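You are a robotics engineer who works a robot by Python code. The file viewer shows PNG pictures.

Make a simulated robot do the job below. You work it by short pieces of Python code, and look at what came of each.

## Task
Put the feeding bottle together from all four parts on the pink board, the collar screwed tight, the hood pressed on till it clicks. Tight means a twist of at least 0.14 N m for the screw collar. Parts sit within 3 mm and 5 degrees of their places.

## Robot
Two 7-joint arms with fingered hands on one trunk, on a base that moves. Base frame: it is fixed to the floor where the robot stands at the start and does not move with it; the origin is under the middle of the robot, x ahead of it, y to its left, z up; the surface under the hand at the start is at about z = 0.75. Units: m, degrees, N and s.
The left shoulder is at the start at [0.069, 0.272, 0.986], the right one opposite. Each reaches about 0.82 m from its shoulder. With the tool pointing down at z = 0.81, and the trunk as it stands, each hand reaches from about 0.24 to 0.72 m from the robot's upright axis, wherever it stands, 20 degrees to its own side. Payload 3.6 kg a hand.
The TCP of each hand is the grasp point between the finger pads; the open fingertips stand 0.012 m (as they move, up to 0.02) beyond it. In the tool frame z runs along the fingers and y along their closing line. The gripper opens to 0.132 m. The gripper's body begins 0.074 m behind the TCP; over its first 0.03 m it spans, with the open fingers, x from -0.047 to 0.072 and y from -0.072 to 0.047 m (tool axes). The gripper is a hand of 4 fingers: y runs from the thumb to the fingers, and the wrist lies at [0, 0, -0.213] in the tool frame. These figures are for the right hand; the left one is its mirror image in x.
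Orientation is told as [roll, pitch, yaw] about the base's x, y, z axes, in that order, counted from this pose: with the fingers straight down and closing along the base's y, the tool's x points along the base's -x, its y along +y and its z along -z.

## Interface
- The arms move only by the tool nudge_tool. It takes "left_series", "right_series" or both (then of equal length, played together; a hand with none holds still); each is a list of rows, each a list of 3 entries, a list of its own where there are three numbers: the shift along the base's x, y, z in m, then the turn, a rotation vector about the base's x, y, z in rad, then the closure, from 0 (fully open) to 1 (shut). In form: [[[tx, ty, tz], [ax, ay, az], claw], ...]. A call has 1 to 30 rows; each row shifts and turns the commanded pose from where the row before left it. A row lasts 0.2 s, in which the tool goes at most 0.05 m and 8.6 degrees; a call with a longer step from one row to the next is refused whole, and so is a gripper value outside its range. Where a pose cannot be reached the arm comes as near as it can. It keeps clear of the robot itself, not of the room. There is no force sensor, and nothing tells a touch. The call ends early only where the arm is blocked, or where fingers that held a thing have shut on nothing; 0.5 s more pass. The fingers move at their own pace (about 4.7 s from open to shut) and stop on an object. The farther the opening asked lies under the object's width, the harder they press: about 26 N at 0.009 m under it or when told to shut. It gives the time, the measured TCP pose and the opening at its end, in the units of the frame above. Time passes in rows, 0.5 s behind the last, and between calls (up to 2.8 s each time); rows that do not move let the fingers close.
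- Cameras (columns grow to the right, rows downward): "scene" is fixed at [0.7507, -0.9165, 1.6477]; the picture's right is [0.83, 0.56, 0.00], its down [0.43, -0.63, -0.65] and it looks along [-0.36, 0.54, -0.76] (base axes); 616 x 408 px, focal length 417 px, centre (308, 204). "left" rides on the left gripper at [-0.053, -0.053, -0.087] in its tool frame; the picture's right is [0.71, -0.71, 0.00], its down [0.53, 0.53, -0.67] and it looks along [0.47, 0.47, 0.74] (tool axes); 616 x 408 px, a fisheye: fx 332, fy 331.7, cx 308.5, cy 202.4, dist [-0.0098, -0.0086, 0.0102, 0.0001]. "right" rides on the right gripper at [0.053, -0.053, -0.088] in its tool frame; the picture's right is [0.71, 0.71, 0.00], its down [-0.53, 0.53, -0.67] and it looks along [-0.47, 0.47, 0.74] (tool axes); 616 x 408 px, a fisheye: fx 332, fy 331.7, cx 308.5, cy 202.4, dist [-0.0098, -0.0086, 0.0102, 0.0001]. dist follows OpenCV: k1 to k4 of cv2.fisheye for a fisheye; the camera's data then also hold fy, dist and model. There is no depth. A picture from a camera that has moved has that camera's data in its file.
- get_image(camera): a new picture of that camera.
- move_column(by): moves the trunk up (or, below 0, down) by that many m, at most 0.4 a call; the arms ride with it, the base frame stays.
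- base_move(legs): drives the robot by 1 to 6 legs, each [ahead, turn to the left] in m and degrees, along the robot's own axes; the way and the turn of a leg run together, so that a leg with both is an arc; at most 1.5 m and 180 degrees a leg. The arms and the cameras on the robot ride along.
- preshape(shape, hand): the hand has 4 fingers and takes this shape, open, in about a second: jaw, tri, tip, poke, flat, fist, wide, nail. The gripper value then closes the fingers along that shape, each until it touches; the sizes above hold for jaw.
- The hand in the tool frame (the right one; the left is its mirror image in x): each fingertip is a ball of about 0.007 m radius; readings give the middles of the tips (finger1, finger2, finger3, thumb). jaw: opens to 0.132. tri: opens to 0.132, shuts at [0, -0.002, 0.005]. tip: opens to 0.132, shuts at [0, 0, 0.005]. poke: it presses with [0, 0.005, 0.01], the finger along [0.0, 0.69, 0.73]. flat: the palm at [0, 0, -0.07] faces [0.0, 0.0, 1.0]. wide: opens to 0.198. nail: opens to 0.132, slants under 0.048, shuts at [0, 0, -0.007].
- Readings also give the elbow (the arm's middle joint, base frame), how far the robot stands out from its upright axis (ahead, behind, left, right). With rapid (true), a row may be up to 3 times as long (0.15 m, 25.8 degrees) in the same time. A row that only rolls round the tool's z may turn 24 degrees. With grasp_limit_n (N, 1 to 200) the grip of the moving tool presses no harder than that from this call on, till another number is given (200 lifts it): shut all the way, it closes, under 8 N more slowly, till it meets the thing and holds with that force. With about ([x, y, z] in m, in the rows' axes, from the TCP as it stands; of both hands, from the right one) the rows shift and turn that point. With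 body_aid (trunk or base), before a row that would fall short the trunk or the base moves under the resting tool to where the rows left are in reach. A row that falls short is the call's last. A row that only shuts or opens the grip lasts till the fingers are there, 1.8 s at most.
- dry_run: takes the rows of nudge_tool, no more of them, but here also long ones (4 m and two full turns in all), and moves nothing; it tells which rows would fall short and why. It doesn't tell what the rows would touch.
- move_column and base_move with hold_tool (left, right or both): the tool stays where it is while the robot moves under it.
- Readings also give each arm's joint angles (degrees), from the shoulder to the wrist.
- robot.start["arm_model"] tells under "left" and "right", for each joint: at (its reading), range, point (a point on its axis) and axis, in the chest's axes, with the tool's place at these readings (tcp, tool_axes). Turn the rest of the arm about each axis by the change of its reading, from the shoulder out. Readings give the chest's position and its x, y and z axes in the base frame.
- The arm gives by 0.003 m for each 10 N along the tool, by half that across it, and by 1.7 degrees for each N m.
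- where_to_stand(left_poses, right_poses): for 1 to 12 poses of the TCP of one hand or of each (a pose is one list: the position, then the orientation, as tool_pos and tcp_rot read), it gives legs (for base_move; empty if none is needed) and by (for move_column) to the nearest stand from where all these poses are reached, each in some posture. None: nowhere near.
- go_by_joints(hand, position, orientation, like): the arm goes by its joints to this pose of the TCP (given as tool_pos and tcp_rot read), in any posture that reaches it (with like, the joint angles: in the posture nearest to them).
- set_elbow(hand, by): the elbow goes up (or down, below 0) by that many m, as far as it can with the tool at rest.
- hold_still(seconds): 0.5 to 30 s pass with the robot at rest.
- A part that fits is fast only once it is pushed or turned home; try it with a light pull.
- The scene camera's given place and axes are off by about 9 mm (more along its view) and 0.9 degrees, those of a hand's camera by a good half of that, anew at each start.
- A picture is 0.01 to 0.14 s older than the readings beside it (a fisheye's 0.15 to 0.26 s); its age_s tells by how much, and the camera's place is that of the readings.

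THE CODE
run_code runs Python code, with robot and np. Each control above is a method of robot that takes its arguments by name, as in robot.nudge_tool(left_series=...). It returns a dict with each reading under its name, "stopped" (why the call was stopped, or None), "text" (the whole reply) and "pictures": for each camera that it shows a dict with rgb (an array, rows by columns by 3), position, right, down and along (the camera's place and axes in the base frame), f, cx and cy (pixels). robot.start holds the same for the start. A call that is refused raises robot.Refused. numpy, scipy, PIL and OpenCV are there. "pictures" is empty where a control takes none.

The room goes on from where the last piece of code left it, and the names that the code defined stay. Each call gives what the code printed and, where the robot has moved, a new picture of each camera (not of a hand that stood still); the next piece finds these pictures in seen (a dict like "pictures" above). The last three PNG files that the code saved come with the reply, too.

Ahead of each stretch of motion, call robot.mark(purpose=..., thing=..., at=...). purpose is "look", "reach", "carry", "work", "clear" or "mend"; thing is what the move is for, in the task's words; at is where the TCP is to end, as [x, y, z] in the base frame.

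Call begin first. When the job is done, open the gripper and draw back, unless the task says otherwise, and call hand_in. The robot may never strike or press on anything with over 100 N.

Request:
begin()

```text
The code runs in /workdir/runs/start0.
clock: 0.0
left_tool_pos: [0.414, -0.0552, 1.1144]
left_tcp_rot: [0.1, 0.1, 0.1]
left_width: 0.1319
left_shape: jaw
left_fingertips: [[-0.073, 0.0, 0.0059], [0.0006, 0.0729, 0.0049], [0.073, -0.0005, 0.0054], [-0.0004, -0.0728, 0.0052]]
left_joint angles: [144.8, 15.3, -78.5, 37.6, -52.6, 115.2, -27.3]
left_elbow: [0.2789, 0.1568, 1.1897]
right_tool_pos: [0.335, -0.3477, 1.0011]
right_tcp_rot: [0.0, 0.0, 0.0]
right_width: 0.1319
right_shape: jaw
right_fingertips: [[0.0716, 0.0001, 0.0053], [0.0014, 0.072, 0.0043], [-0.0716, 0.0001, 0.0057], [-0.0001, -0.0725, 0.0046]]
right_joint angles: [98.3, 93.6, -44.5, 117.2, 126.1, -115.2, -31.6]
right_elbow: [0.1818, -0.5508, 1.0777]
trunk travel left (down, up): [-0.232, 0.444]
robot x, y, heading: [0.0005, 0.0003, -0.3]
stands out: [0.496, 0.25, 0.346, 0.617]
chest position: [0.0343, -0.0002, 0.9544]
chest axes: [[0.9879, 0.0, -0.1552], [0.0, 1.0, 0.0001], [0.1552, -0.0001, 0.9879]]
at 0 s; pictures: scene, right, left
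```

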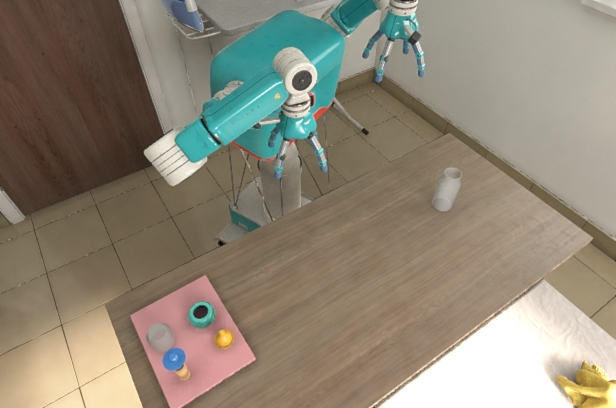

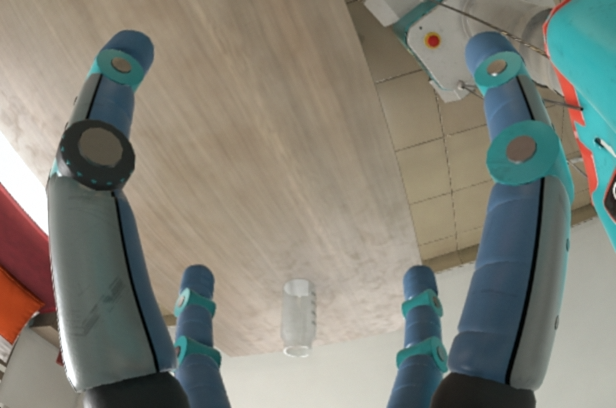

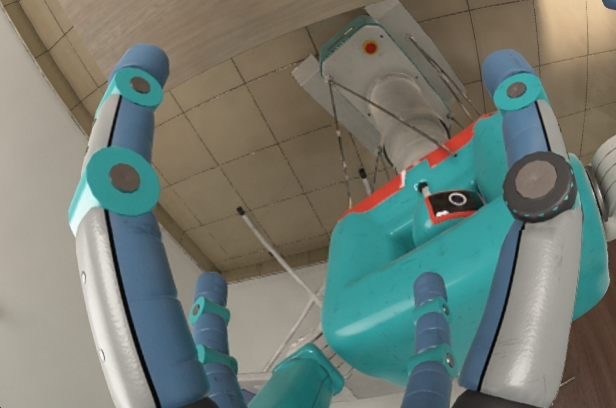

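```python
import numpy as np, cv2
from PIL import Image
S=robot.start
print(S.keys())
print(S['text'])
print(S['arm_model'])
for k,p in S['pictures'].items():
    print(k,{a:(b if a!='rgb' else b.shape) for a,b in p.items()})
def crop(img,x0,y0,x1,y1,s,name):
    c=img[y0:y1,x0:x1]
    Image.fromarray(cv2.resize(c,None,fx=s,fy=s,interpolation=cv2.INTER_CUBIC)).save(name)
sc=S['pictures']['scene']
crop(sc['rgb'],120,265,270,408,7,'a.png')
crop(sc['rgb'],410,150,490,230,10,'b.png')
```

```text
dict_keys(['stopped', 'text', 'clock', 'left_tool_pos', 'left_tcp_rot', 'left_width', 'left_shape', 'left_fingertips', 'left_joint angles', 'left_elbow', 'right_tool_pos', 'right_tcp_rot', 'right_width', 'right_shape', 'right_fingertips', 'right_joint angles', 'right_elbow', 'trunk travel left (down, up)', 'robot x, y, heading', 'stands out', 'chest position', 'chest axes', 'pictures', 'arm_model'])
clock: 0.0
left_tool_pos: [0.414, -0.0552, 1.1144]
left_tcp_rot: [0.1, 0.1, 0.1]
left_width: 0.1319
left_shape: jaw
left_fingertips: [[-0.073, 0.0, 0.0059], [0.0006, 0.0729, 0.0049], [0.073, -0.0005, 0.0054], [-0.0004, -0.0728, 0.0052]]
left_joint angles: [144.8, 15.3, -78.5, 37.6, -52.6, 115.2, -27.3]
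left_elbow: [0.2789, 0.1568, 1.1897]
right_tool_pos: [0.335, -0.3477, 1.0011]
right_tcp_rot: [0.0, 0.0, 0.0]
right_width: 0.1319
right_shape: jaw
right_fingertips: [[0.0716, 0.0001, 0.0053], [0.0014, 0.072, 0.0043], [-0.0716, 0.0001, 0.0057], [-0.0001, -0.0725, 0.0046]]
right_joint angles: [98.3, 93.6, -44.5, 117.2, 126.1, -115.2, -31.6]
right_elbow: [0.1818, -0.5508, 1.0777]
trunk travel left (down, up): [-0.232, 0.444]
robot x, y, heading: [0.0005, 0.0003, -0.3]
stands out: [0.496, 0.25, 0.346, 0.617]
chest position: [0.0343, -0.0002, 0.9544]
chest axes: [[0.9879, 0.0, -0.1552], [0.0, 1.0, 0.0001], [0.1552, -0.0001, 0.9879]]
{'left': {'at': [144.84, 15.3, -78.54, 37.64, -52.6, 115.24, -27.34], 'range': [[-66.0, 170.0], [-23.0, 147.0], [-147.0, 147.0], [2.0, 144.0], [-164.0, 164.0], [-115.0, 115.0], [-172.0, 172.0]], 'point': [[0.0189, 0.2146, 0.0014], [0.0305, 0.2719, 0.0363], [0.0843, 0.2463, 0.1085], [0.2046, 0.1587, 0.271], [0.2507, 0.102, 0.3342], [0.3183, -0.0554, 0.4292], [0.3268, -0.0554, 0.3749]], 'axis': [[0.0003, -0.9554, -0.2955], [-0.818, -0.1701, 0.5494], [-0.5749, 0.2729, -0.7714], [0.798, -0.0214, -0.6023], [-0.3447, 0.8035, -0.4854], [0.8774, 0.4596, 0.1376], [-0.1548, -0.0003, 0.9879]], 'slides': [False, False, False, False, False, False, False], 'tcp': [0.3512, -0.0553, 0.2189], 'tool_axes': [[-0.9879, -0.0005, -0.1548], [-0.0005, 1.0, 0.0002], [0.1548, 0.0003, -0.9879]]}, 'right': {'at': [98.34, 93.62, -44.53, 117.21, 126.15, -115.25, -31.59], 'range': [[-66.0, 170.0], [-23.0, 147.0], [-147.0, 147.0], [2.0, 144.0], [-164.0, 164.0], [-115.0, 115.0], [-172.0, 172.0]], 'point': [[0.0189, -0.2145, 0.0014], [0.0388, -0.2757, 0.0234], [0.0605, -0.3617, 0.0534], [0.1277, -0.5508, 0.1443], [0.1783, -0.4983, 0.2077], [0.2569, -0.3473, 0.3045], [0.2655, -0.3473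, 0.2502]], 'axis': [[-0.0003, -0.9553, 0.2956], [0.1459, -0.2925, -0.9451], [0.2318, -0.9186, 0.3201], [-0.788, 0.0156, 0.6155], [0.4013, 0.7712, 0.4942], [0.8419, -0.5231, 0.1327], [0.1553, -0.0008, -0.9879]], 'slides': [False, False, False, False, False, False, False], 'tcp': [0.29, -0.3475, 0.0942], 'tool_axes': [[-0.9879, -0.0008, -0.1553], [-0.0007, 1.0, -0.0009], [0.1553, -0.0008, -0.9879]]}}
scene {'position': array([ 0.7507, -0.9165,  1.6477]), 'right': array([0.8293, 0.5589, 0.    ]), 'down': array([ 0.4269, -0.6334, -0.6454]), 'along': array([-0.3607,  0.5352, -0.7639]), 'f': 416.7, 'cx': 308.0, 'cy': 204.0, 'age_s': 0.116, 'rgb': (408, 616, 3)}
right {'position': array([ 0.2803, -0.3996,  1.0886]), 'right': array([-0.7082,  0.706 , -0.0016]), 'down': array([0.5245, 0.5277, 0.6681]), 'along': array([ 0.4726,  0.4723, -0.7441]), 'f': 332.0, 'cx': 308.5, 'cy': 202.4, 'fy': 331.7, 'dist': array([-0.0098, -0.0086,  0.0102,  0.0001]), 'model': 'fisheye', 'age_s': 0.241, 'rgb': (408, 616, 3)}
left {'position': array([ 0.4665, -0.1085,  1.2011]), 'right': array([-0.7078, -0.7064,  0.0013]), 'down': array([-0.5243,  0.5264,  0.6694]), 'along': array([-0.4736,  0.4731, -0.743 ]), 'f': 332.0, 'cx': 308.5, 'cy': 202.4, 'fy': 331.7, 'dist': array([-0.0098, -0.0086,  0.0102,  0.0001]), 'model': 'fisheye', 'age_s': 0.229, 'rgb': (408, 616, 3)}
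at 0 s; pictures: a.png, b.png
```

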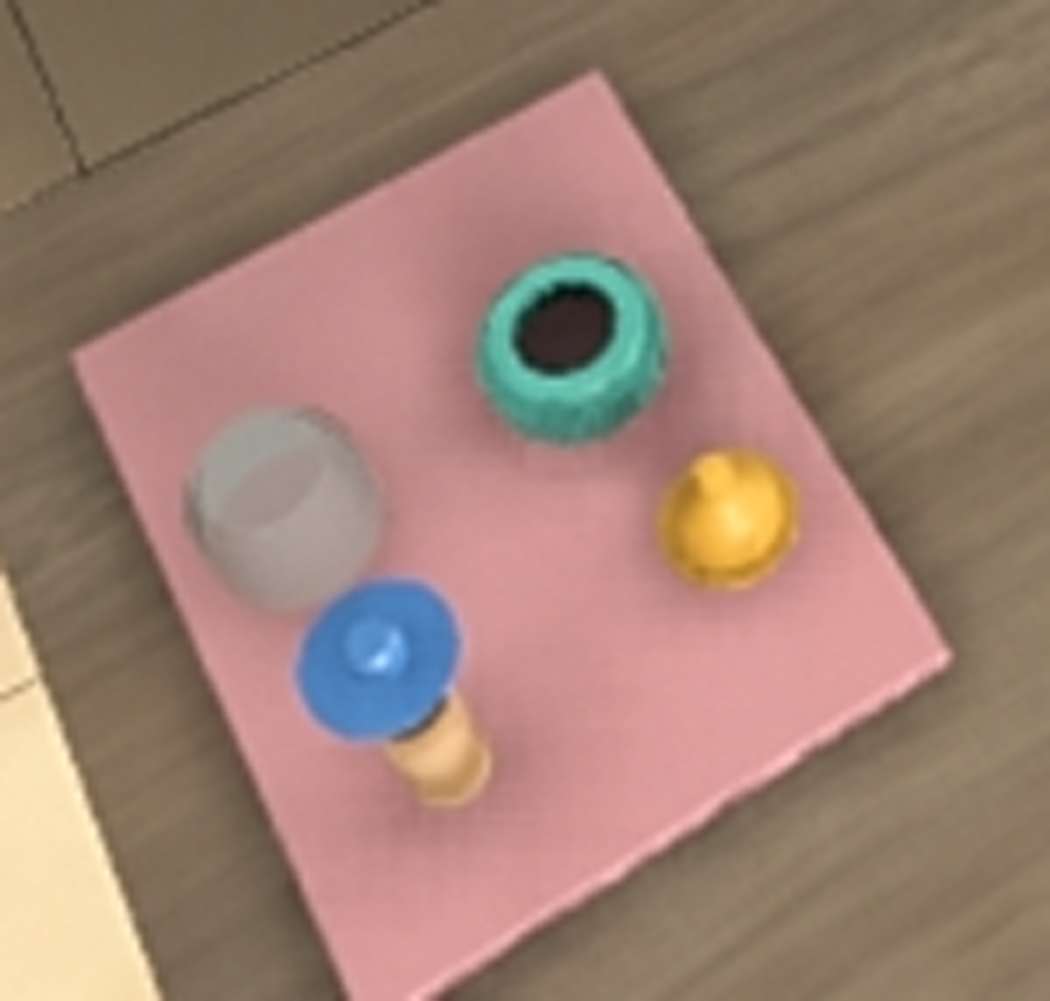

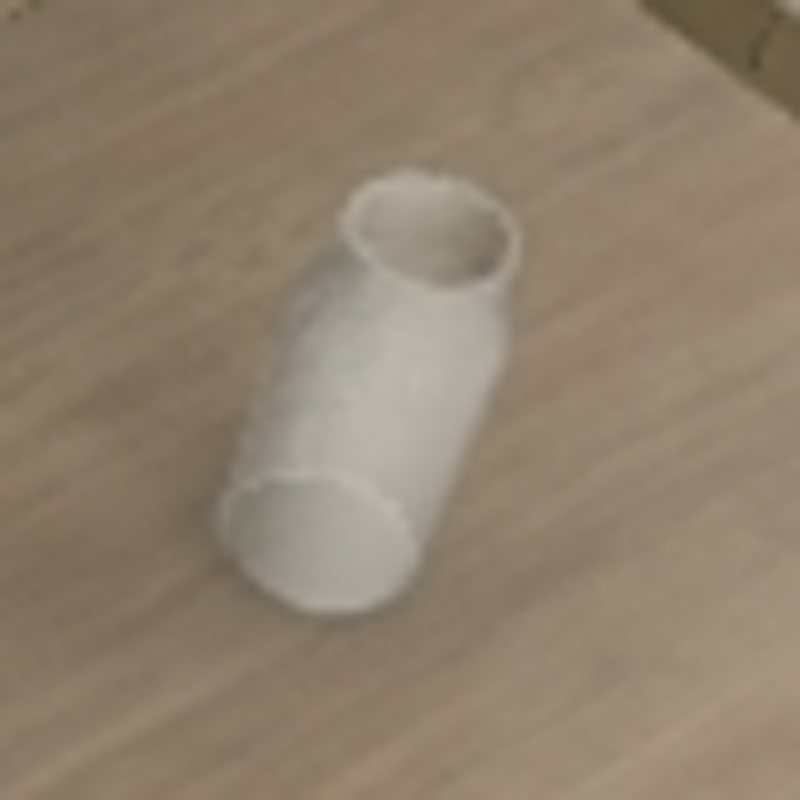

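```python
def ray(p,u,v):
    if p.get('model')=='fisheye':
        K=np.array([[p['f'],0,p['cx']],[0,p['fy'],p['cy']],[0,0,1]])
        x,y=cv2.fisheye.undistortPoints(np.array([[[u,v]]],float),K,np.array(p['dist'],float))[0,0]
    else:
        x,y=(u-p['cx'])/p['f'],(v-p['cy'])/p['f']
    d=np.array(p['along'])+x*np.array(p['right'])+y*np.array(p['down'])
    return d/np.linalg.norm(d)
def onz(p,u,v,z):
    d=ray(p,u,v);o=np.array(p['position']);return o+d*(z-o[2])/d[2]
def proj(p,P):
    P=np.atleast_2d(P)-np.array(p['position'])
    x=P@np.array(p['right']);y=P@np.array(p['down']);z=P@np.array(p['along'])
    if p.get('model')=='fisheye':
        r=np.hypot(x,y);th=np.arctan2(r,z);k=p['dist']
        td=th*(1+k[0]*th**2+k[1]*th**4+k[2]*th**6+k[3]*th**8)
        return np.c_[p['cx']+p['f']*td*x/np.maximum(r,1e-9),p['cy']+p['fy']*td*y/np.maximum(r,1e-9)]
    return np.c_[p['cx']+p['f']*x/z,p['cy']+p['f']*y/z]
def tri(obs):
    A=np.zeros((3,3));b=np.zeros(3)
    for p,u,v in obs:
        d=ray(p,u,v);M=np.eye(3)-np.outer(d,d);A+=M;b+=M@np.array(p['position'])
    X=np.linalg.solve(A,b)
    return X,[proj(p,X)[0]-[u,v] for p,u,v in obs]
np.set_printoptions(precision=4,suppress=True)
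def A(x,y): return 120+(x+.5)/7-.5,265+(y+.5)/7-.5
def B(x,y): return 410+(x+.5)/10-.5,150+(y+.5)/10-.5
for n,uv,z in [('collar top',A(566,325),.78),('teat',A(728,520),.76),('stand',A(445,765),.755),('hood',A(290,530),.76),('bottle',B(320,542),.75),('c1',A(598,70),.755),('c2',A(72,355),.755),('c3',A(950,655),.755),('t1',(105,304),.75),('t2',(448,133),.75),('t3',(593,238),.75)]:
    print(n,onz(sc,*uv,z))
for z in [.8,.82,.84,.86,.88,.9]:
    print(z,onz(sc,*A(378,660),z),onz(sc,*B(432,232),z))
rr=S['pictures']['right']
crop(rr['rgb'],255,270,340,370,10,'a.png')
```

```text
collar top [ 0.3165 -0.7034  0.78  ]
teat [ 0.3943 -0.7185  0.76  ]
stand [ 0.3724 -0.8213  0.755 ]
hood [ 0.2831 -0.7973  0.76  ]
bottle [ 0.6388 -0.0762  0.75  ]
c1 [ 0.2463 -0.6203  0.755 ]
c2 [ 0.1775 -0.7953  0.755 ]
c3 [ 0.4767 -0.7115  0.755 ]
t1 [ 0.1036 -0.8081  0.75  ]
t2 [0.5382 0.2241 0.75  ]
t3 [1.016  0.0353 0.75  ]
0.8 [ 0.3541 -0.8156  0.8   ] [0.6267 0.0039 0.8   ]
0.82 [ 0.3635 -0.818   0.82  ] [ 0.6297 -0.0178  0.82  ]
0.84 [ 0.3728 -0.8203  0.84  ] [ 0.6326 -0.0395  0.84  ]
0.86 [ 0.3822 -0.8227  0.86  ] [ 0.6355 -0.0613  0.86  ]
0.88 [ 0.3915 -0.8251  0.88  ] [ 0.6384 -0.083   0.88  ]
0.9 [ 0.4009 -0.8275  0.9   ] [ 0.6414 -0.1047  0.9   ]
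at 0 s; pictures: a.png
```

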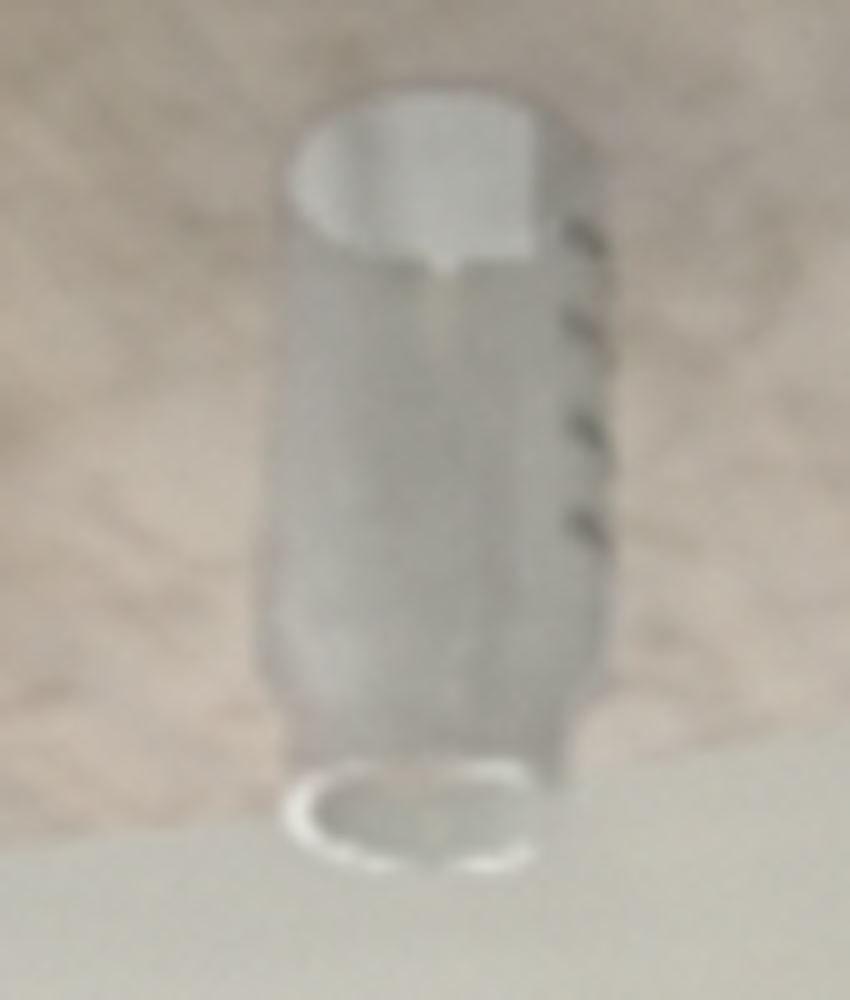

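```python
def C(x,y): return 255+(x+.5)/10-.5,270+(y+.5)/10-.5
print(tri([(sc,*B(432,232)),(rr,*C(425,815))]))
print(tri([(sc,*B(320,542)),(rr,*C(445,180))]))
X=np.array([.63,-.07,.87])
print('neck dia',np.linalg.norm(X-rr['position'])*np.arccos(ray(rr,*C(283,812))@ray(rr,*C(568,812))))
X=np.array([.63,-.07,.82])
print('body dia',np.linalg.norm(X-rr['position'])*np.arccos(ray(rr,*C(262,550))@ray(rr,*C(612,550))))
ims=[robot.get_image(camera='scene') for i in range(8)]
print(ims[0].keys())
```

```text
(array([ 0.6364, -0.0747,  0.8835]), [array([ 0.819, -3.151]), array([-3.2445, -4.2934])])
(array([ 0.6386, -0.072 ,  0.7597]), [array([ 1.3554, -3.1854]), array([-3.0753, -4.6043])])
neck dia 0.0439155386012477
body dia 0.05681339502445054
dict_keys(['stopped', 'text', 'taken', 'pictures'])
at 0 s; pictures: none, as the robot has not moved
```

```python
def pic(cam,n=6):
    ps=[robot.get_image(camera=cam)['pictures'][cam] for i in range(n)]
    p=dict(ps[-1]);p['rgb']=np.clip(np.mean([q['rgb'].astype(float) for q in ps],0)+.5,0,255).astype(np.uint8)
    return p
print(np.std([i['pictures']['scene']['rgb'].astype(float) for i in ims],0).mean())
sc0=pic('scene');r0=pic('right');l0=pic('left')
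crop(sc0['rgb'],0,0,616,408,2.5,'a.png')
crop(sc0['rgb'],140,295,245,390,11,'b.png')
```

```text
0.6915534626032408
at 0 s; pictures: a.png, b.png
```

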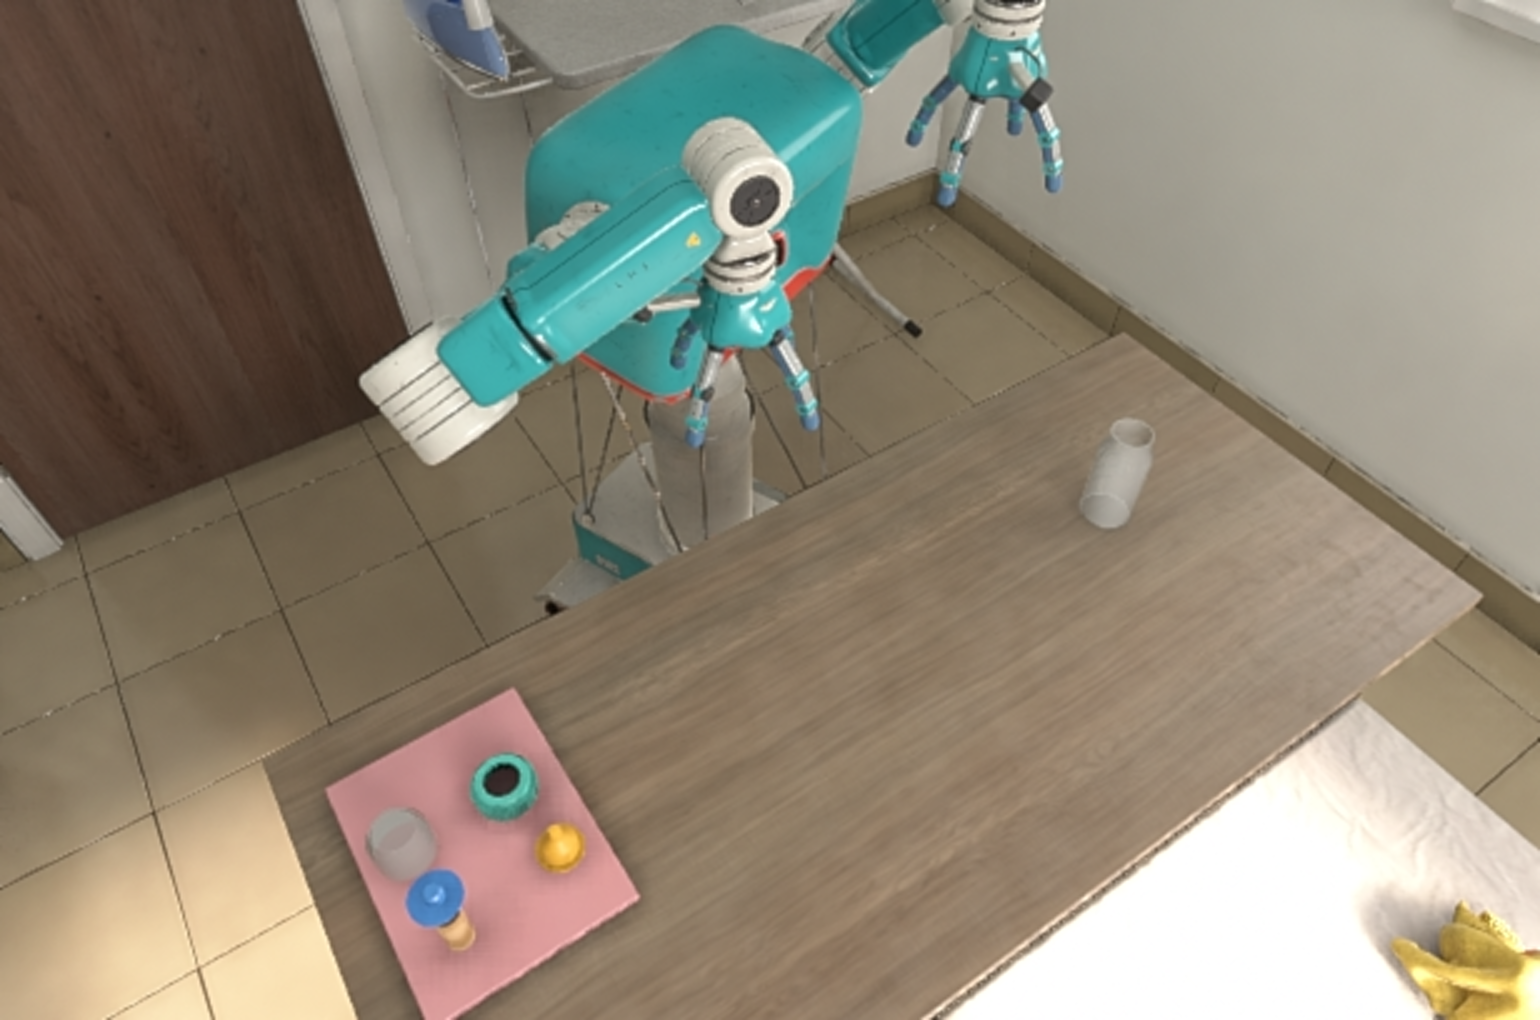

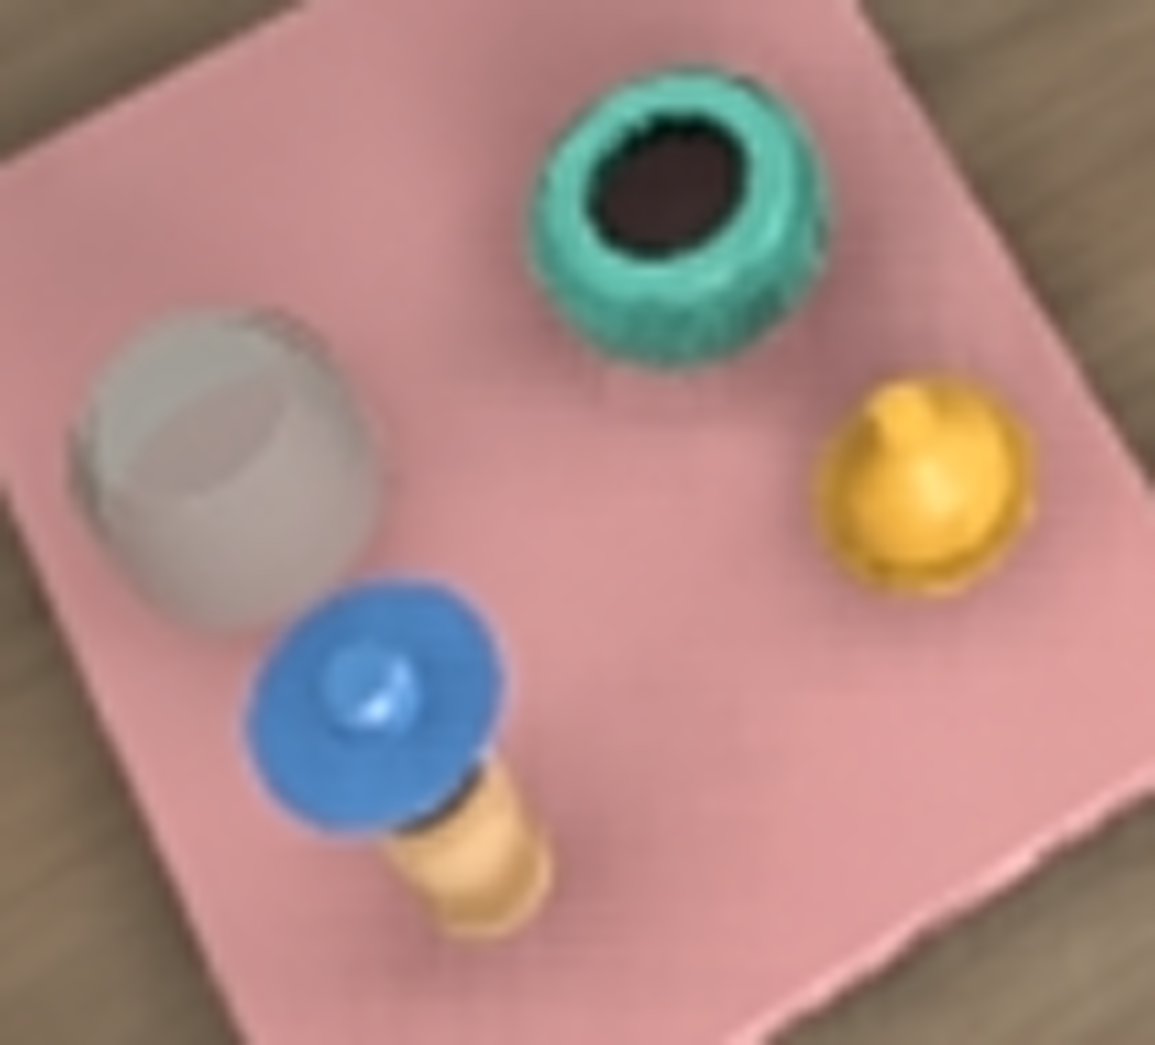

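```python
crop(l0['rgb'],0,0,616,408,2.5,'a.png')
crop(r0['rgb'],0,0,616,408,2.5,'b.png')
R=[[0.372,-0.821,0.85,0,0,0],[0.372,-0.821,0.96,0,0,0],[0.394,-0.7185,0.78,0,0,0],[0.3165,-0.703,0.77,0,0,0],[0.283,-0.797,0.78,0,0,0],[0.637,-0.074,0.87,0,0,0],[0.637,-0.074,1.0,0,0,0]]
print(robot.where_to_stand(right_poses=R)['text'])
for uv in [(320,55),(365,12),(290,68),(398,2)]:
    print(uv,onz(l0,*uv,0.05),onz(l0,*uv,0.25))
print(tri([(l0,370,48),(r0,432,40)]))
```

```text
legs: [[0.0, -90.0], [0.3, 0.0], [0.0, 150.0]]
by: 0.1
(320, 55) [0.1962 0.1032 0.05  ] [0.2431 0.0664 0.25  ]
(365, 12) [ 0.2069 -0.119   0.05  ] [ 0.252  -0.1172  0.25  ]
(290, 68) [0.2364 0.2135 0.05  ] [0.2764 0.1575 0.25  ]
(398, 2) [ 0.161  -0.2305  0.05  ] [ 0.2141 -0.2093  0.25  ]
(array([ 0.1842, -0.0618,  0.3043]), [array([-0.6562, -2.5423]), array([ 2.9174, -0.1407])])
at 0 s; pictures: scene, a.png, b.png
```

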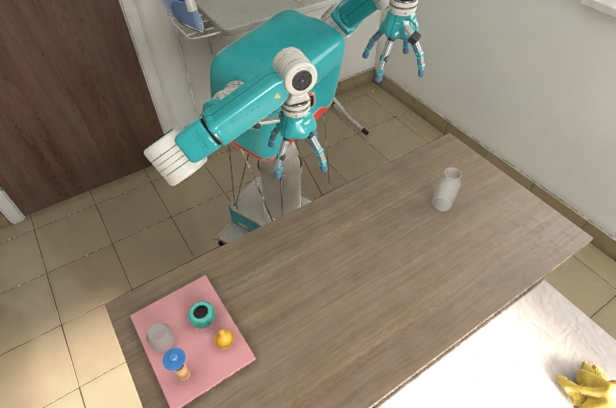

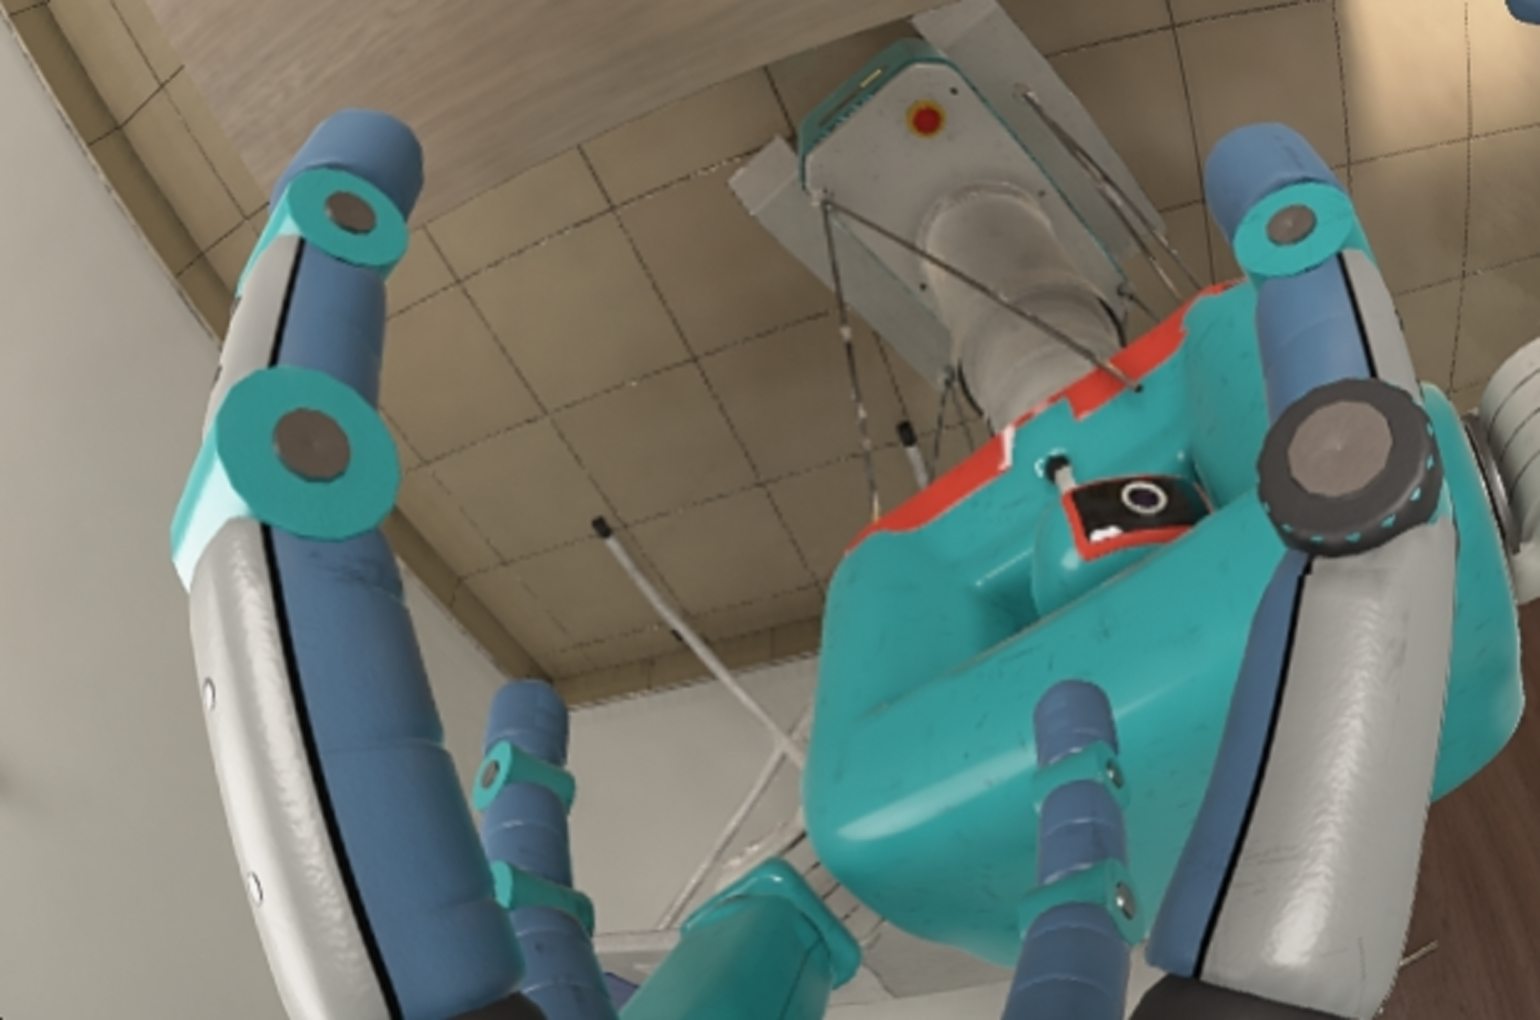

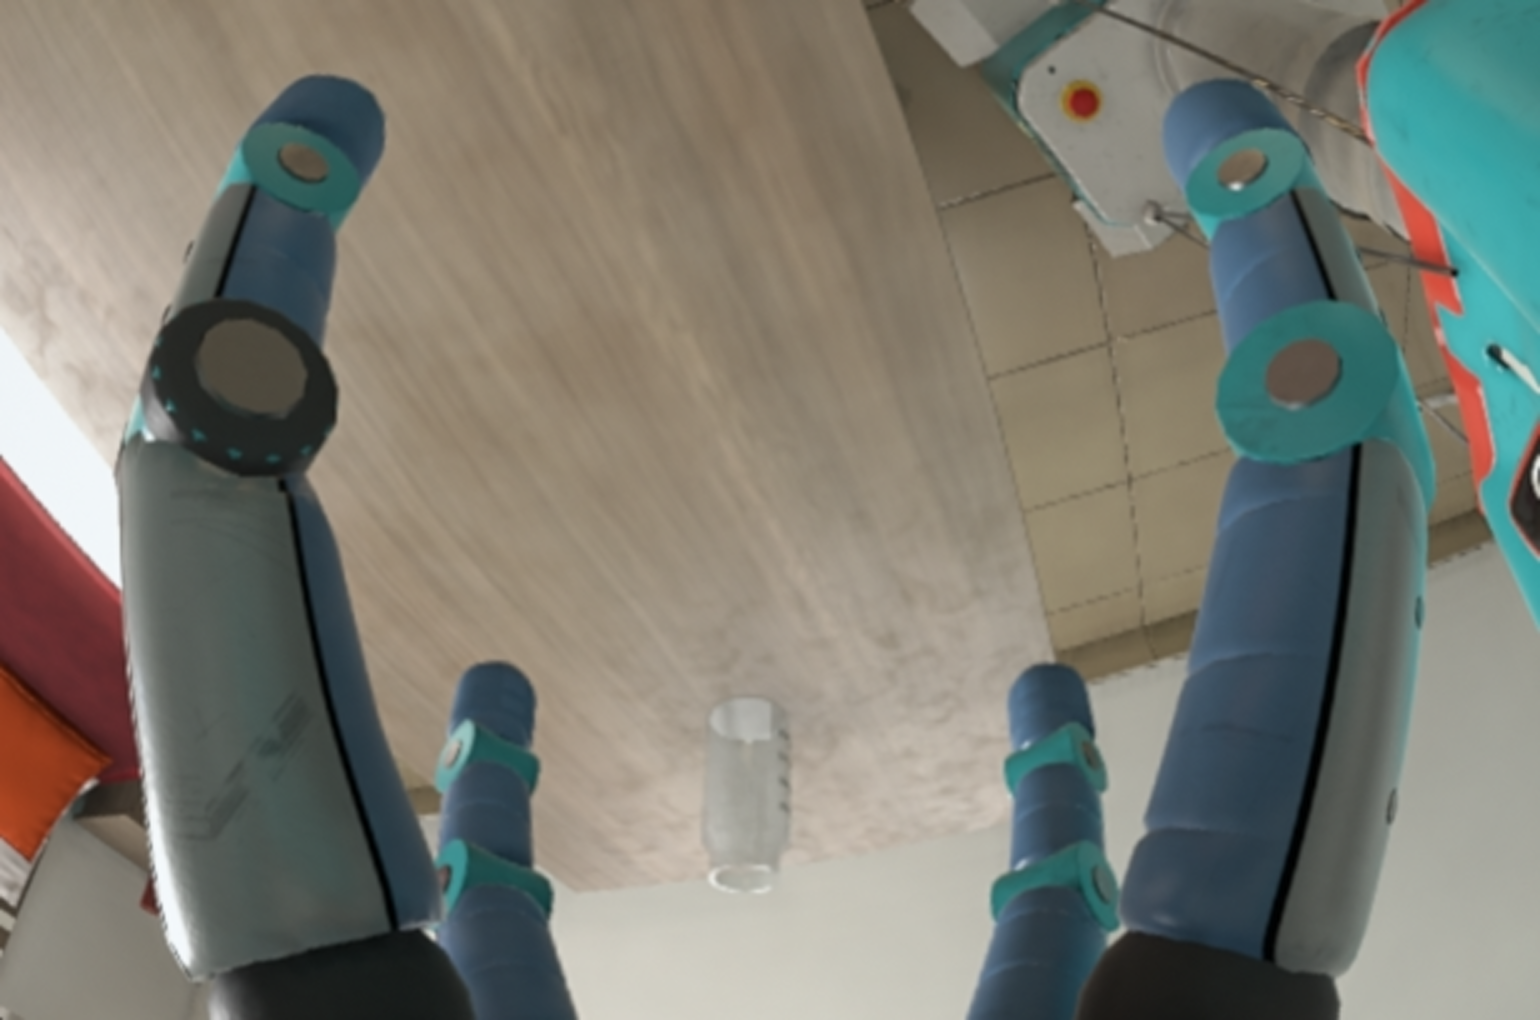

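```python
from scipy.spatial.transform import Rotation as Rot
from scipy.optimize import least_squares
AM=S['arm_model']
R0=np.diag([-1.,1,-1])
def Rrpy(rpy): return Rot.from_euler('xyz',rpy,degrees=True).as_matrix()@R0
def rpyR(R): return Rot.from_matrix(R@R0).as_euler('xyz',degrees=True)
def rv(v): return Rot.from_rotvec(v).as_matrix()
def Rz(a): return rv([0,0,np.radians(a)])
def fk(h,q):
    m=AM[h];R=np.eye(3);t=np.zeros(3);pts=[]
    for i in range(7):
        a=np.array(m['axis'][i]);a=a/np.linalg.norm(a);p=np.array(m['point'][i])
        pts.append(R@p+t)
        Ri=cv2.Rodrigues(a*np.radians(q[i]-m['at'][i]))[0]
        t=t+R@(p-Ri@p);R=R@Ri
    return R@np.array(m['tcp'])+t,R@np.array(m['tool_axes']).T,pts
def chest(st): return np.array(st['chest position']),np.array(st['chest axes']).T
def ik(h,P,Rt,ch,q0,w=0.002):
    cp,cR=ch;Pc=cR.T@(np.array(P)-cp);Rc=cR.T@Rt
    rg=np.array(AM[h]['range']);q0=np.clip(q0,rg[:,0]+.1,rg[:,1]-.1)
    def f(q):
        p,R,_=fk(h,q)
        return np.r_[(p-Pc)*100,cv2.Rodrigues(R@Rc.T)[0].ravel()*20,w*(q-q0)]
    s=least_squares(f,q0,bounds=(rg[:,0],rg[:,1]),max_nfev=60)
    p,R,pts=fk(h,s.x)
    return s.x,np.linalg.norm(s.fun[:3])/100,np.degrees(np.linalg.norm(s.fun[3:6])/20),[cp+cR@x for x in pts]
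for h in ['left','right']:
    p,R_,pts=fk(h,S[h+'_joint angles']);cp,cR=chest(S);print(cp+cR@p,rpyR(cR@R_))
    print(np.array(fk(h,[0,0,0,2,0,0,0])[2]))
def standpose(d,a,dz,bow=8.93):
    ar=np.radians(a)
    xy=np.array([d*np.sin(ar)/ar,d*(1-np.cos(ar))/ar,0]) if abs(a)>1e-6 else np.array([d,0,0])
    return xy+Rz(a)@np.array([0.0343*bow/8.93,0,0.9544+dz]),Rz(a)@rv([0,np.radians(bow),0])
for d,a,dz,bow in [(0.15,-15,0.12,8.93),(0.15,-15,0.12,0),(0.2,-15,0.12,0)]:
    ch=standpose(d,a,dz,bow);print(d,a,dz,bow)
    for P in R:
        q,e,er,pts=ik('right',P[:3],R0,ch,S['right_joint angles']);print(P[:3],q.round(),round(e,4),round(er,1))
```

```text
[ 0.4154 -0.0557  1.1161] [-0.0668  0.0543  0.0807]
[[ 0.0189  0.2146  0.0014]
 [ 0.0188  0.2827  0.0014]
 [ 0.0189  0.2826 -0.0922]
 [ 0.0482  0.2826 -0.3106]
 [ 0.0224  0.2827 -0.4037]
 [ 0.0296  0.2826 -0.5994]
 [ 0.0315  0.2827 -0.6544]]
[ 0.3357 -0.3476  1.0023] [-0.0072 -0.054   0.0435]
[[ 0.0189 -0.2145  0.0014]
 [ 0.0189 -0.2825  0.0014]
 [ 0.019  -0.2825 -0.0923]
 [ 0.0483 -0.2826 -0.3106]
 [ 0.0225 -0.2826 -0.4037]
 [ 0.0295 -0.2826 -0.5994]
 [ 0.0316 -0.2826 -0.6544]]
0.15 -15 0.12 8.93
[0.372, -0.821, 0.85] [  58.   92.  -64.   54.  106.  -80. -129.] 0.0 0.0
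[0.372, -0.821, 0.96] [  73.   95.  -64.   51.  100.  -95. -130.] 0.0 0.0
[0.394, -0.7185, 0.78] [  53.   95.  -69.   83.  103.  -65. -106.] 0.0 0.0
[0.3165, -0.703, 0.77] [  54.  107.  -82.   97.  106.  -52. -107.] 0.0 0.0
[0.283, -0.797, 0.78] [  47.  104.  -78.   74.  120.  -57. -131.] 0.0 0.0
[0.637, -0.074, 0.87] [101.  11. -75.  65.  91. -88. -31.] 0.0 0.0
[0.637, -0.074, 1.0] [114.  13. -69.  59. 100. -98. -34.] 0.0 0.0
0.15 -15 0.12 0
[0.372, -0.821, 0.85] [  58.   80.  -67.   40.  101.  -84. -133.] 0.0 0.0
[0.372, -0.821, 0.96] [  73.   82.  -69.   36.   96.  -97. -135.] 0.0001 0.0
[0.394, -0.7185, 0.78] [  50.   86.  -69.   74.   99.  -70. -107.] 0.0 0.0
[0.3165, -0.703, 0.77] [  46.   99.  -77.   90.  103.  -58. -106.] 0.0 0.0
[0.283, -0.797, 0.78] [  41.   95.  -71.   66.  112.  -64. -128.] 0.0 0.0
[0.637, -0.074, 0.87] [ 95.   4. -77.  50.  93. -87. -41.] 0.0 0.0
[0.637, -0.074, 1.0] [107.   6. -71.  44. 101. -98. -44.] 0.0 0.0
0.2 -15 0.12 0
[0.372, -0.821, 0.85] [  51.   91.  -67.   56.  107.  -79. -130.] 0.0 0.0
[0.372, -0.821, 0.96] [  65.   95.  -67.   53.  102.  -94. -131.] 0.0 0.0
[0.394, -0.7185, 0.78] [  47.   95.  -73.   84.  102.  -64. -106.] 0.0 0.0
[0.3165, -0.703, 0.77] [  48.  106.  -85.   98.  105.  -52. -108.] 0.0 0.0
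[0.283, -0.797, 0.78] [  41.  103.  -81.   74.  119.  -57. -132.] 0.0 0.0
[0.637, -0.074, 0.87] [ 93.  10. -76.  70.  92. -87. -28.] 0.0 0.0
[0.637, -0.074, 1.0] [105.  13. -70.  65. 102. -97. -30.] 0.0 0.0
at 0 s; pictures: none, as the robot has not moved
```

```python
def Rside(psi,phi,camside):
    # tool z: heading psi, tilted down phi; left camera (tool -x,-y) lies horizontally to camside (+1 = left of heading)
    z=Rz(psi)@np.array([np.cos(np.radians(phi)),0,-np.sin(np.radians(phi))])
    c=Rz(psi)@np.array([0,camside,0.])
    u=np.cross(z,c)  # z x c
    x=(-c+u)/np.sqrt(2);y=(-c-u)/np.sqrt(2)
    M=np.c_[x,y,z];assert np.linalg.det(M)>0
    return M
for bow in [8.93,0]:
  ch=standpose(0.15,-12,0.12,bow)
  for psi in [-30,-50,-70,-90]:
    for cs in [1,-1]:
        Rt=Rside(psi,12,cs)
        q=np.array(S['left_joint angles']);P0=standpose(0.15,-12,0,0)[0]*[1,1,0]+Rz(-12)@np.array(S['left_tool_pos']);Ra=Rz(-12)@R0
        dv=Rot.from_matrix(Rt@Ra.T).as_rotvec();mx=0
        for s in np.linspace(0,1,12):
            q,e,er,pts=ik('left',P0+(np.array([.637,-.074,.8])-P0)*s,rv(dv*s)@Ra,ch,q);mx=max(mx,e)
        print(bow,psi,cs,round(np.degrees(np.linalg.norm(dv))),q.round(),round(mx,4),round(er,1),pts[3])
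```

```text
8.93 -30 1 132 [  -7.  -23.  -16.  113. -164.   28.    4.] 0.0092 4.8 [0.1882 0.1331 0.7911]
8.93 -30 -1 97 [ 118.   -3. -147.  115. -164.   93.   39.] 0.0036 2.0 [0.5133 0.0307 1.1297]
8.93 -50 1 118 [  11.   12.  -28.  116. -164.   34.   41.] 0.0 0.0 [0.3117 0.2878 0.7654]
8.93 -50 -1 109 [ 125.   -7. -147.  118. -164.   89.   38.] 0.0311 17.0 [0.4901 0.0111 1.1515]
8.93 -70 1 105 [  36.   44.  -52.  110. -147.   11.   60.] 0.0 0.0 [0.4605 0.39   0.8703]
8.93 -70 -1 122 [  39.   46.  -57.  110. -164.   10. -101.] 0.0 0.0 [0.472  0.3927 0.8834]
8.93 -90 1 94 [ 45.  45. -55.  96. -47.  25. -37.] 0.0 0.0 [0.4944 0.38   0.8991]
8.93 -90 -1 136 [  63.   52.  -82.   97. -164.  -20.  -88.] 0.0 0.0 [0.5421 0.3743 0.9753]
0 -30 1 132 [  -9.  -23.  -14.  107. -164.   29.    6.] 0.0076 4.7 [0.1893 0.1338 0.7901]
0 -30 -1 97 [ 110.   -4. -147.  108. -164.   86.   37.] 0.0058 3.5 [0.4816 0.0449 1.1349]
0 -50 1 118 [  10.   15.  -32.  109. -164.   30.   48.] 0.0 0.0 [0.3202 0.3002 0.7794]
0 -50 -1 109 [ 116.   -7. -147.  111. -164.   82.   37.] 0.0317 19.0 [0.4616 0.0272 1.1552]
0 -70 1 105 [  35.   42.  -58.  102. -133.    7.   49.] 0.0 0.0 [0.4494 0.383  0.8884]
0 -70 -1 122 [  38.   43.  -63.  102. -164.    5.  -97.] 0.0 0.0 [0.4604 0.3849 0.9027]
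0 -90 1 94 [ 41.  40. -57.  86. -42.  30. -42.] 0.0 0.0 [0.4729 0.3648 0.9049]
0 -90 -1 136 [  59.   46.  -86.   87. -164.  -25.  -85.] 0.0 0.0 [0.5185 0.3586 0.9836]
at 0 s; pictures: none, as the robot has not moved
```

```python
LOG=[]
def snap(st,cams=('scene','right','left'),n=4):
    d={'st':{k:v for k,v in st.items() if k!='pictures'}}
    for c in cams: d[c]=pic(c,n)
    LOG.append(d);return d
LOG.append({'st':{k:v for k,v in S.items() if k!='pictures'},'scene':sc0,'right':r0,'left':l0})
print(onz(sc,375,80,0),onz(sc,600,250,0))
robot.mark(purpose='reach',thing='bottle and parts on the pink board',at=[0.405,-0.425,1.0])
st=robot.move_column(by=0.12,hold_tool='both');print(st['text'])
snap(st);
```

```text
[-0.2704  1.4276  0.    ] [1.2786 0.7742 0.    ]
clock: 2.5
left_tool_pos: [0.4139, -0.0557, 1.1148]
left_tcp_rot: [0.2, 0.1, 0.1]
left_width: 0.1319
left_shape: jaw
left_fingertips: [[-0.073, 0.0, 0.0059], [0.0006, 0.0729, 0.0049], [0.073, -0.0005, 0.0054], [-0.0004, -0.0728, 0.0052]]
left_joint angles: [128.9, 21.1, -82.1, 64.4, -54.4, 96.6, -18.3]
left_elbow: [0.3032, 0.204, 1.2799]
right_tool_pos: [0.335, -0.3475, 1.001]
right_tcp_rot: [0.0, 0.1, 0.0]
right_width: 0.1319
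right_shape: jaw
right_fingertips: [[0.0716, 0.0001, 0.0053], [0.0014, 0.072, 0.0043], [-0.0716, 0.0001, 0.0057], [-0.0001, -0.0725, 0.0046]]
right_joint angles: [80.0, 95.3, -53.7, 128.1, 113.0, -96.0, -35.4]
right_elbow: [0.1476, -0.5639, 1.1718]
trunk travel left (down, up): [-0.352, 0.324]
robot x, y, heading: [0.0005, 0.0003, -0.3]
stands out: [0.496, 0.25, 0.343, 0.635]
chest position: [0.0135, 0.0015, 1.0752]
chest axes: [[0.9981, 0.0, -0.0622], [0.0, 1.0, 0.0], [0.0622, 0.0, 0.9981]]
at 2 s; pictures: scene
```

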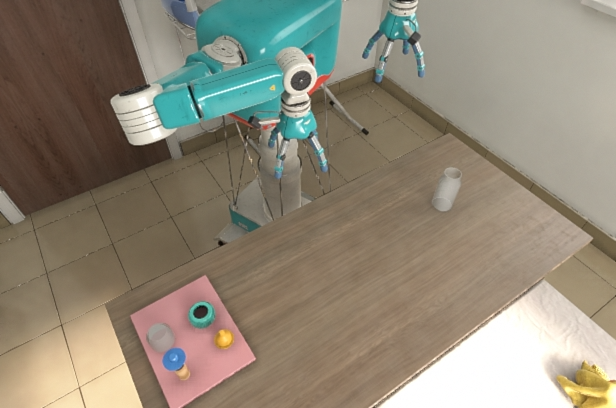

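```python
st=robot.base_move(legs=[[0.17,-13]]);print(st['text'])
snap(st);
```

```text
clock: 8.2
left_tool_pos: [0.5146, -0.1149, 1.1149]
left_tcp_rot: [0.0, 0.0, -8.3]
left_width: 0.1319
left_shape: jaw
left_fingertips: [[-0.073, 0.0, 0.0059], [0.0006, 0.0729, 0.0049], [0.073, -0.0005, 0.0054], [-0.0004, -0.0728, 0.0052]]
left_joint angles: [129.0, 21.1, -82.1, 64.3, -54.3, 96.7, -18.3]
left_elbow: [0.4427, 0.1588, 1.2794]
right_tool_pos: [0.3937, -0.3913, 1.0006]
right_tcp_rot: [0.0, 0.1, -8.2]
right_width: 0.1319
right_shape: jaw
right_fingertips: [[0.0716, 0.0001, 0.0053], [0.0014, 0.072, 0.0043], [-0.0716, 0.0001, 0.0057], [-0.0001, -0.0725, 0.0046]]
right_joint angles: [80.0, 95.3, -53.7, 128.1, 113.1, -96.0, -35.4]
right_elbow: [0.175, -0.5774, 1.1733]
trunk travel left (down, up): [-0.352, 0.324]
robot x, y, heading: [0.1093, 0.0, -8.3]
stands out: [0.496, 0.26, 0.343, 0.635]
chest position: [0.126, -0.002, 1.0754]
chest axes: [[0.9877, -0.1435, -0.0623], [0.1437, 0.9896, 0.0001], [0.0616, -0.009, 0.9981]]
stopped in leg 1: the robot was blocked (the scanner: something stands in the base's way); the commanded pose is now the measured one
at 8 s; pictures: scene, right, left
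```

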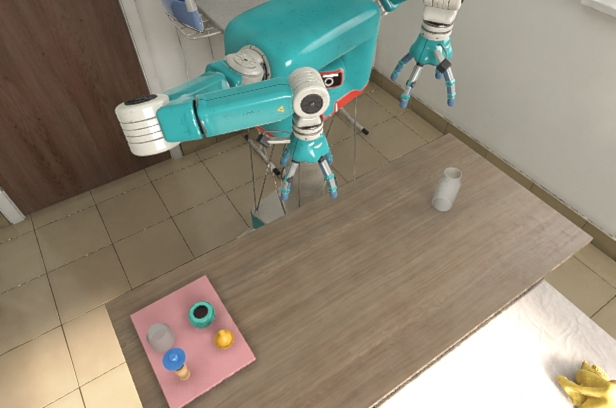

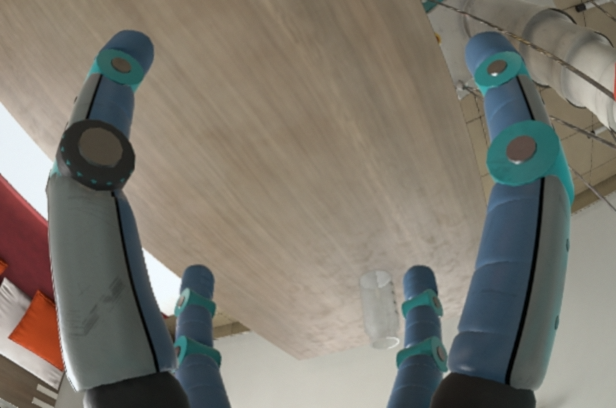

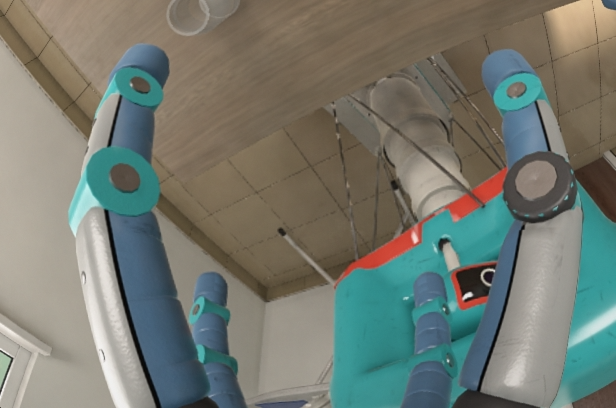

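```python
ch=chest(st)
for P in R:
    q,e,er,pts=ik('right',P[:3],Rrpy([0,0,-90]),ch,st['right_joint angles']);print(P[:3],q.round(),round(e,4),round(er,1))
print(robot.where_to_stand(right_poses=[r[:3]+[0,0,-90] for r in R])['text'])
for P in R:
    d=np.array(P[:3])-st['right_tool_pos']
    print(P[:3],robot.dry_run(right_series=[[list(d),[0,0,np.radians(-82)],0]])['text'])
for a in [-8.3,-14,-18,-23]:
    c2=(np.array([.1093,0,1.0754])+Rz(a)@np.array([.017,0,0]),Rz(a+8.3)@ch[1]);print(a)
    for P in [R[0],R[1],R[5],R[6]]:
        q,e,er,pts=ik('right',P[:3],Rrpy([0,0,-90]),c2,st['right_joint angles']);print(P[:3],q.round(),round(e,4),round(er,1))
```

```text
[0.372, -0.821, 0.85] [ 56.  85. -66.  32. 106. -83. -49.] 0.0 0.0
[0.372, -0.821, 0.96] [ 73.  87. -69.  26.  97. -97. -52.] 0.0001 0.0
[0.394, -0.7185, 0.78] [ 49.  94. -73.  72. 108. -65. -22.] 0.0 0.0
[0.3165, -0.703, 0.77] [ 46. 106. -82.  88. 112. -53. -22.] 0.0 0.0
[0.283, -0.797, 0.78] [ 39. 100. -78.  62. 125. -60. -46.] 0.0 0.0
[0.637, -0.074, 0.87] [ 94.  16. -76.  59.  91. -88.  53.] 0.0 0.0
[0.637, -0.074, 1.0] [107.  18. -74.  53. 101. -97.  50.] 0.0 0.0
legs: [[0.0, 71.6], [-0.2372, 0.0], [0.0, -11.6]]
by: 0.0
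[0.372, -0.821, 0.85] every row is in reach
right fingertips at the last pose, as now bent (base frame): [[0.372, -0.75, 0.847], [0.444, -0.822, 0.847], [0.371, -0.894, 0.847], [0.299, -0.821, 0.847]]
[0.372, -0.821, 0.96] every row is in reach
right fingertips at the last pose, as now bent (base frame): [[0.372, -0.75, 0.957], [0.444, -0.822, 0.957], [0.371, -0.894, 0.957], [0.299, -0.821, 0.957]]
[0.394, -0.7185, 0.78] every row is in reach
right fingertips at the last pose, as now bent (base frame): [[0.394, -0.647, 0.777], [0.466, -0.719, 0.777], [0.393, -0.791, 0.777], [0.321, -0.719, 0.777]]
[0.3165, -0.703, 0.77] every row is in reach
right fingertips at the last pose, as now bent (base frame): [[0.317, -0.632, 0.767], [0.388, -0.704, 0.767], [0.316, -0.776, 0.767], [0.243, -0.703, 0.767]]
[0.283, -0.797, 0.78] every row is in reach
right fingertips at the last pose, as now bent (base frame): [[0.283, -0.726, 0.777], [0.355, -0.798, 0.777], [0.282, -0.87, 0.777], [0.21, -0.797, 0.777]]
[0.637, -0.074, 0.87] right hand would fall short: row 1 (row 1: the arm would meet the other arm; short by 0.213 m and 42.0 degrees; another posture of the arm reaches the last pose; with body_aid the robot looks for a place from which the rows are in reach)
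right fingertips at the last pose, as now bent (base frame): [[0.637, -0.003, 0.867], [0.709, -0.075, 0.867], [0.636, -0.147, 0.867], [0.564, -0.074, 0.867]]
[0.637, -0.074, 1.0] right hand would fall short: row 1 (row 1: the arm would meet the other arm; short by 0.181 m and 37.0 degrees; the last pose is in reach with the trunk moved by 0.1 m; with body_aid the robot looks for a place from which the rows are in reach)
right fingertips at the last pose, as now bent (base frame): [[0.637, -0.003, 0.997], [0.709, -0.075, 0.997], [0.636, -0.147, 0.997], [0.564, -0.074, 0.997]]
-8.3
[0.372, -0.821, 0.85] [ 55.  85. -66.  33. 106. -83. -49.] 0.0 0.0
[0.372, -0.821, 0.96] [ 73.  87. -68.  26.  97. -97. -52.] 0.0001 0.0
[0.637, -0.074, 0.87] [ 94.  16. -76.  59.  91. -88.  53.] 0.0 0.0
[0.637, -0.074, 1.0] [107.  18. -74.  53. 101. -97.  50.] 0.0 0.0
-14
[0.372, -0.821, 0.85] [ 68.  69. -70.  13. 100. -86. -56.] 0.0008 0.2
[0.372, -0.821, 0.96] [ 83.  73. -75.  11.  95. -96. -57.] 0.0032 1.0
[0.637, -0.074, 0.87] [ 97.   5. -76.  45.  93. -87.  44.] 0.0 0.0
[0.637, -0.074, 1.0] [111.   6. -73.  37. 100. -98.  40.] 0.0 0.0
-18
[0.372, -0.821, 0.85] [ 72.  63. -69.  11.  96. -85. -55.] 0.0058 1.8
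[0.372, -0.821, 0.96] [ 85.  67. -71.  11.  90. -95. -55.] 0.0081 2.5
[0.637, -0.074, 0.87] [100.  -5. -76.  30.  94. -88.  36.] 0.0001 0.0
[0.637, -0.074, 1.0] [116.  -8. -72.  12. 100. -99.  26.] 0.0012 0.4
-23
[0.372, -0.821, 0.85] [ 76.  57. -67.  11.  91. -83. -54.] 0.0131 4.0
[0.372, -0.821, 0.96] [ 88.  61. -76.  11.  93. -92. -54.] 0.0152 4.6
[0.637, -0.074, 0.87] [105. -17. -80.  11. 100. -86.  25.] 0.0065 2.0
[0.637, -0.074, 1.0] [118. -12. -79.  11. 108. -95.  24.] 0.0112 3.4
at 8 s; pictures: scene
```

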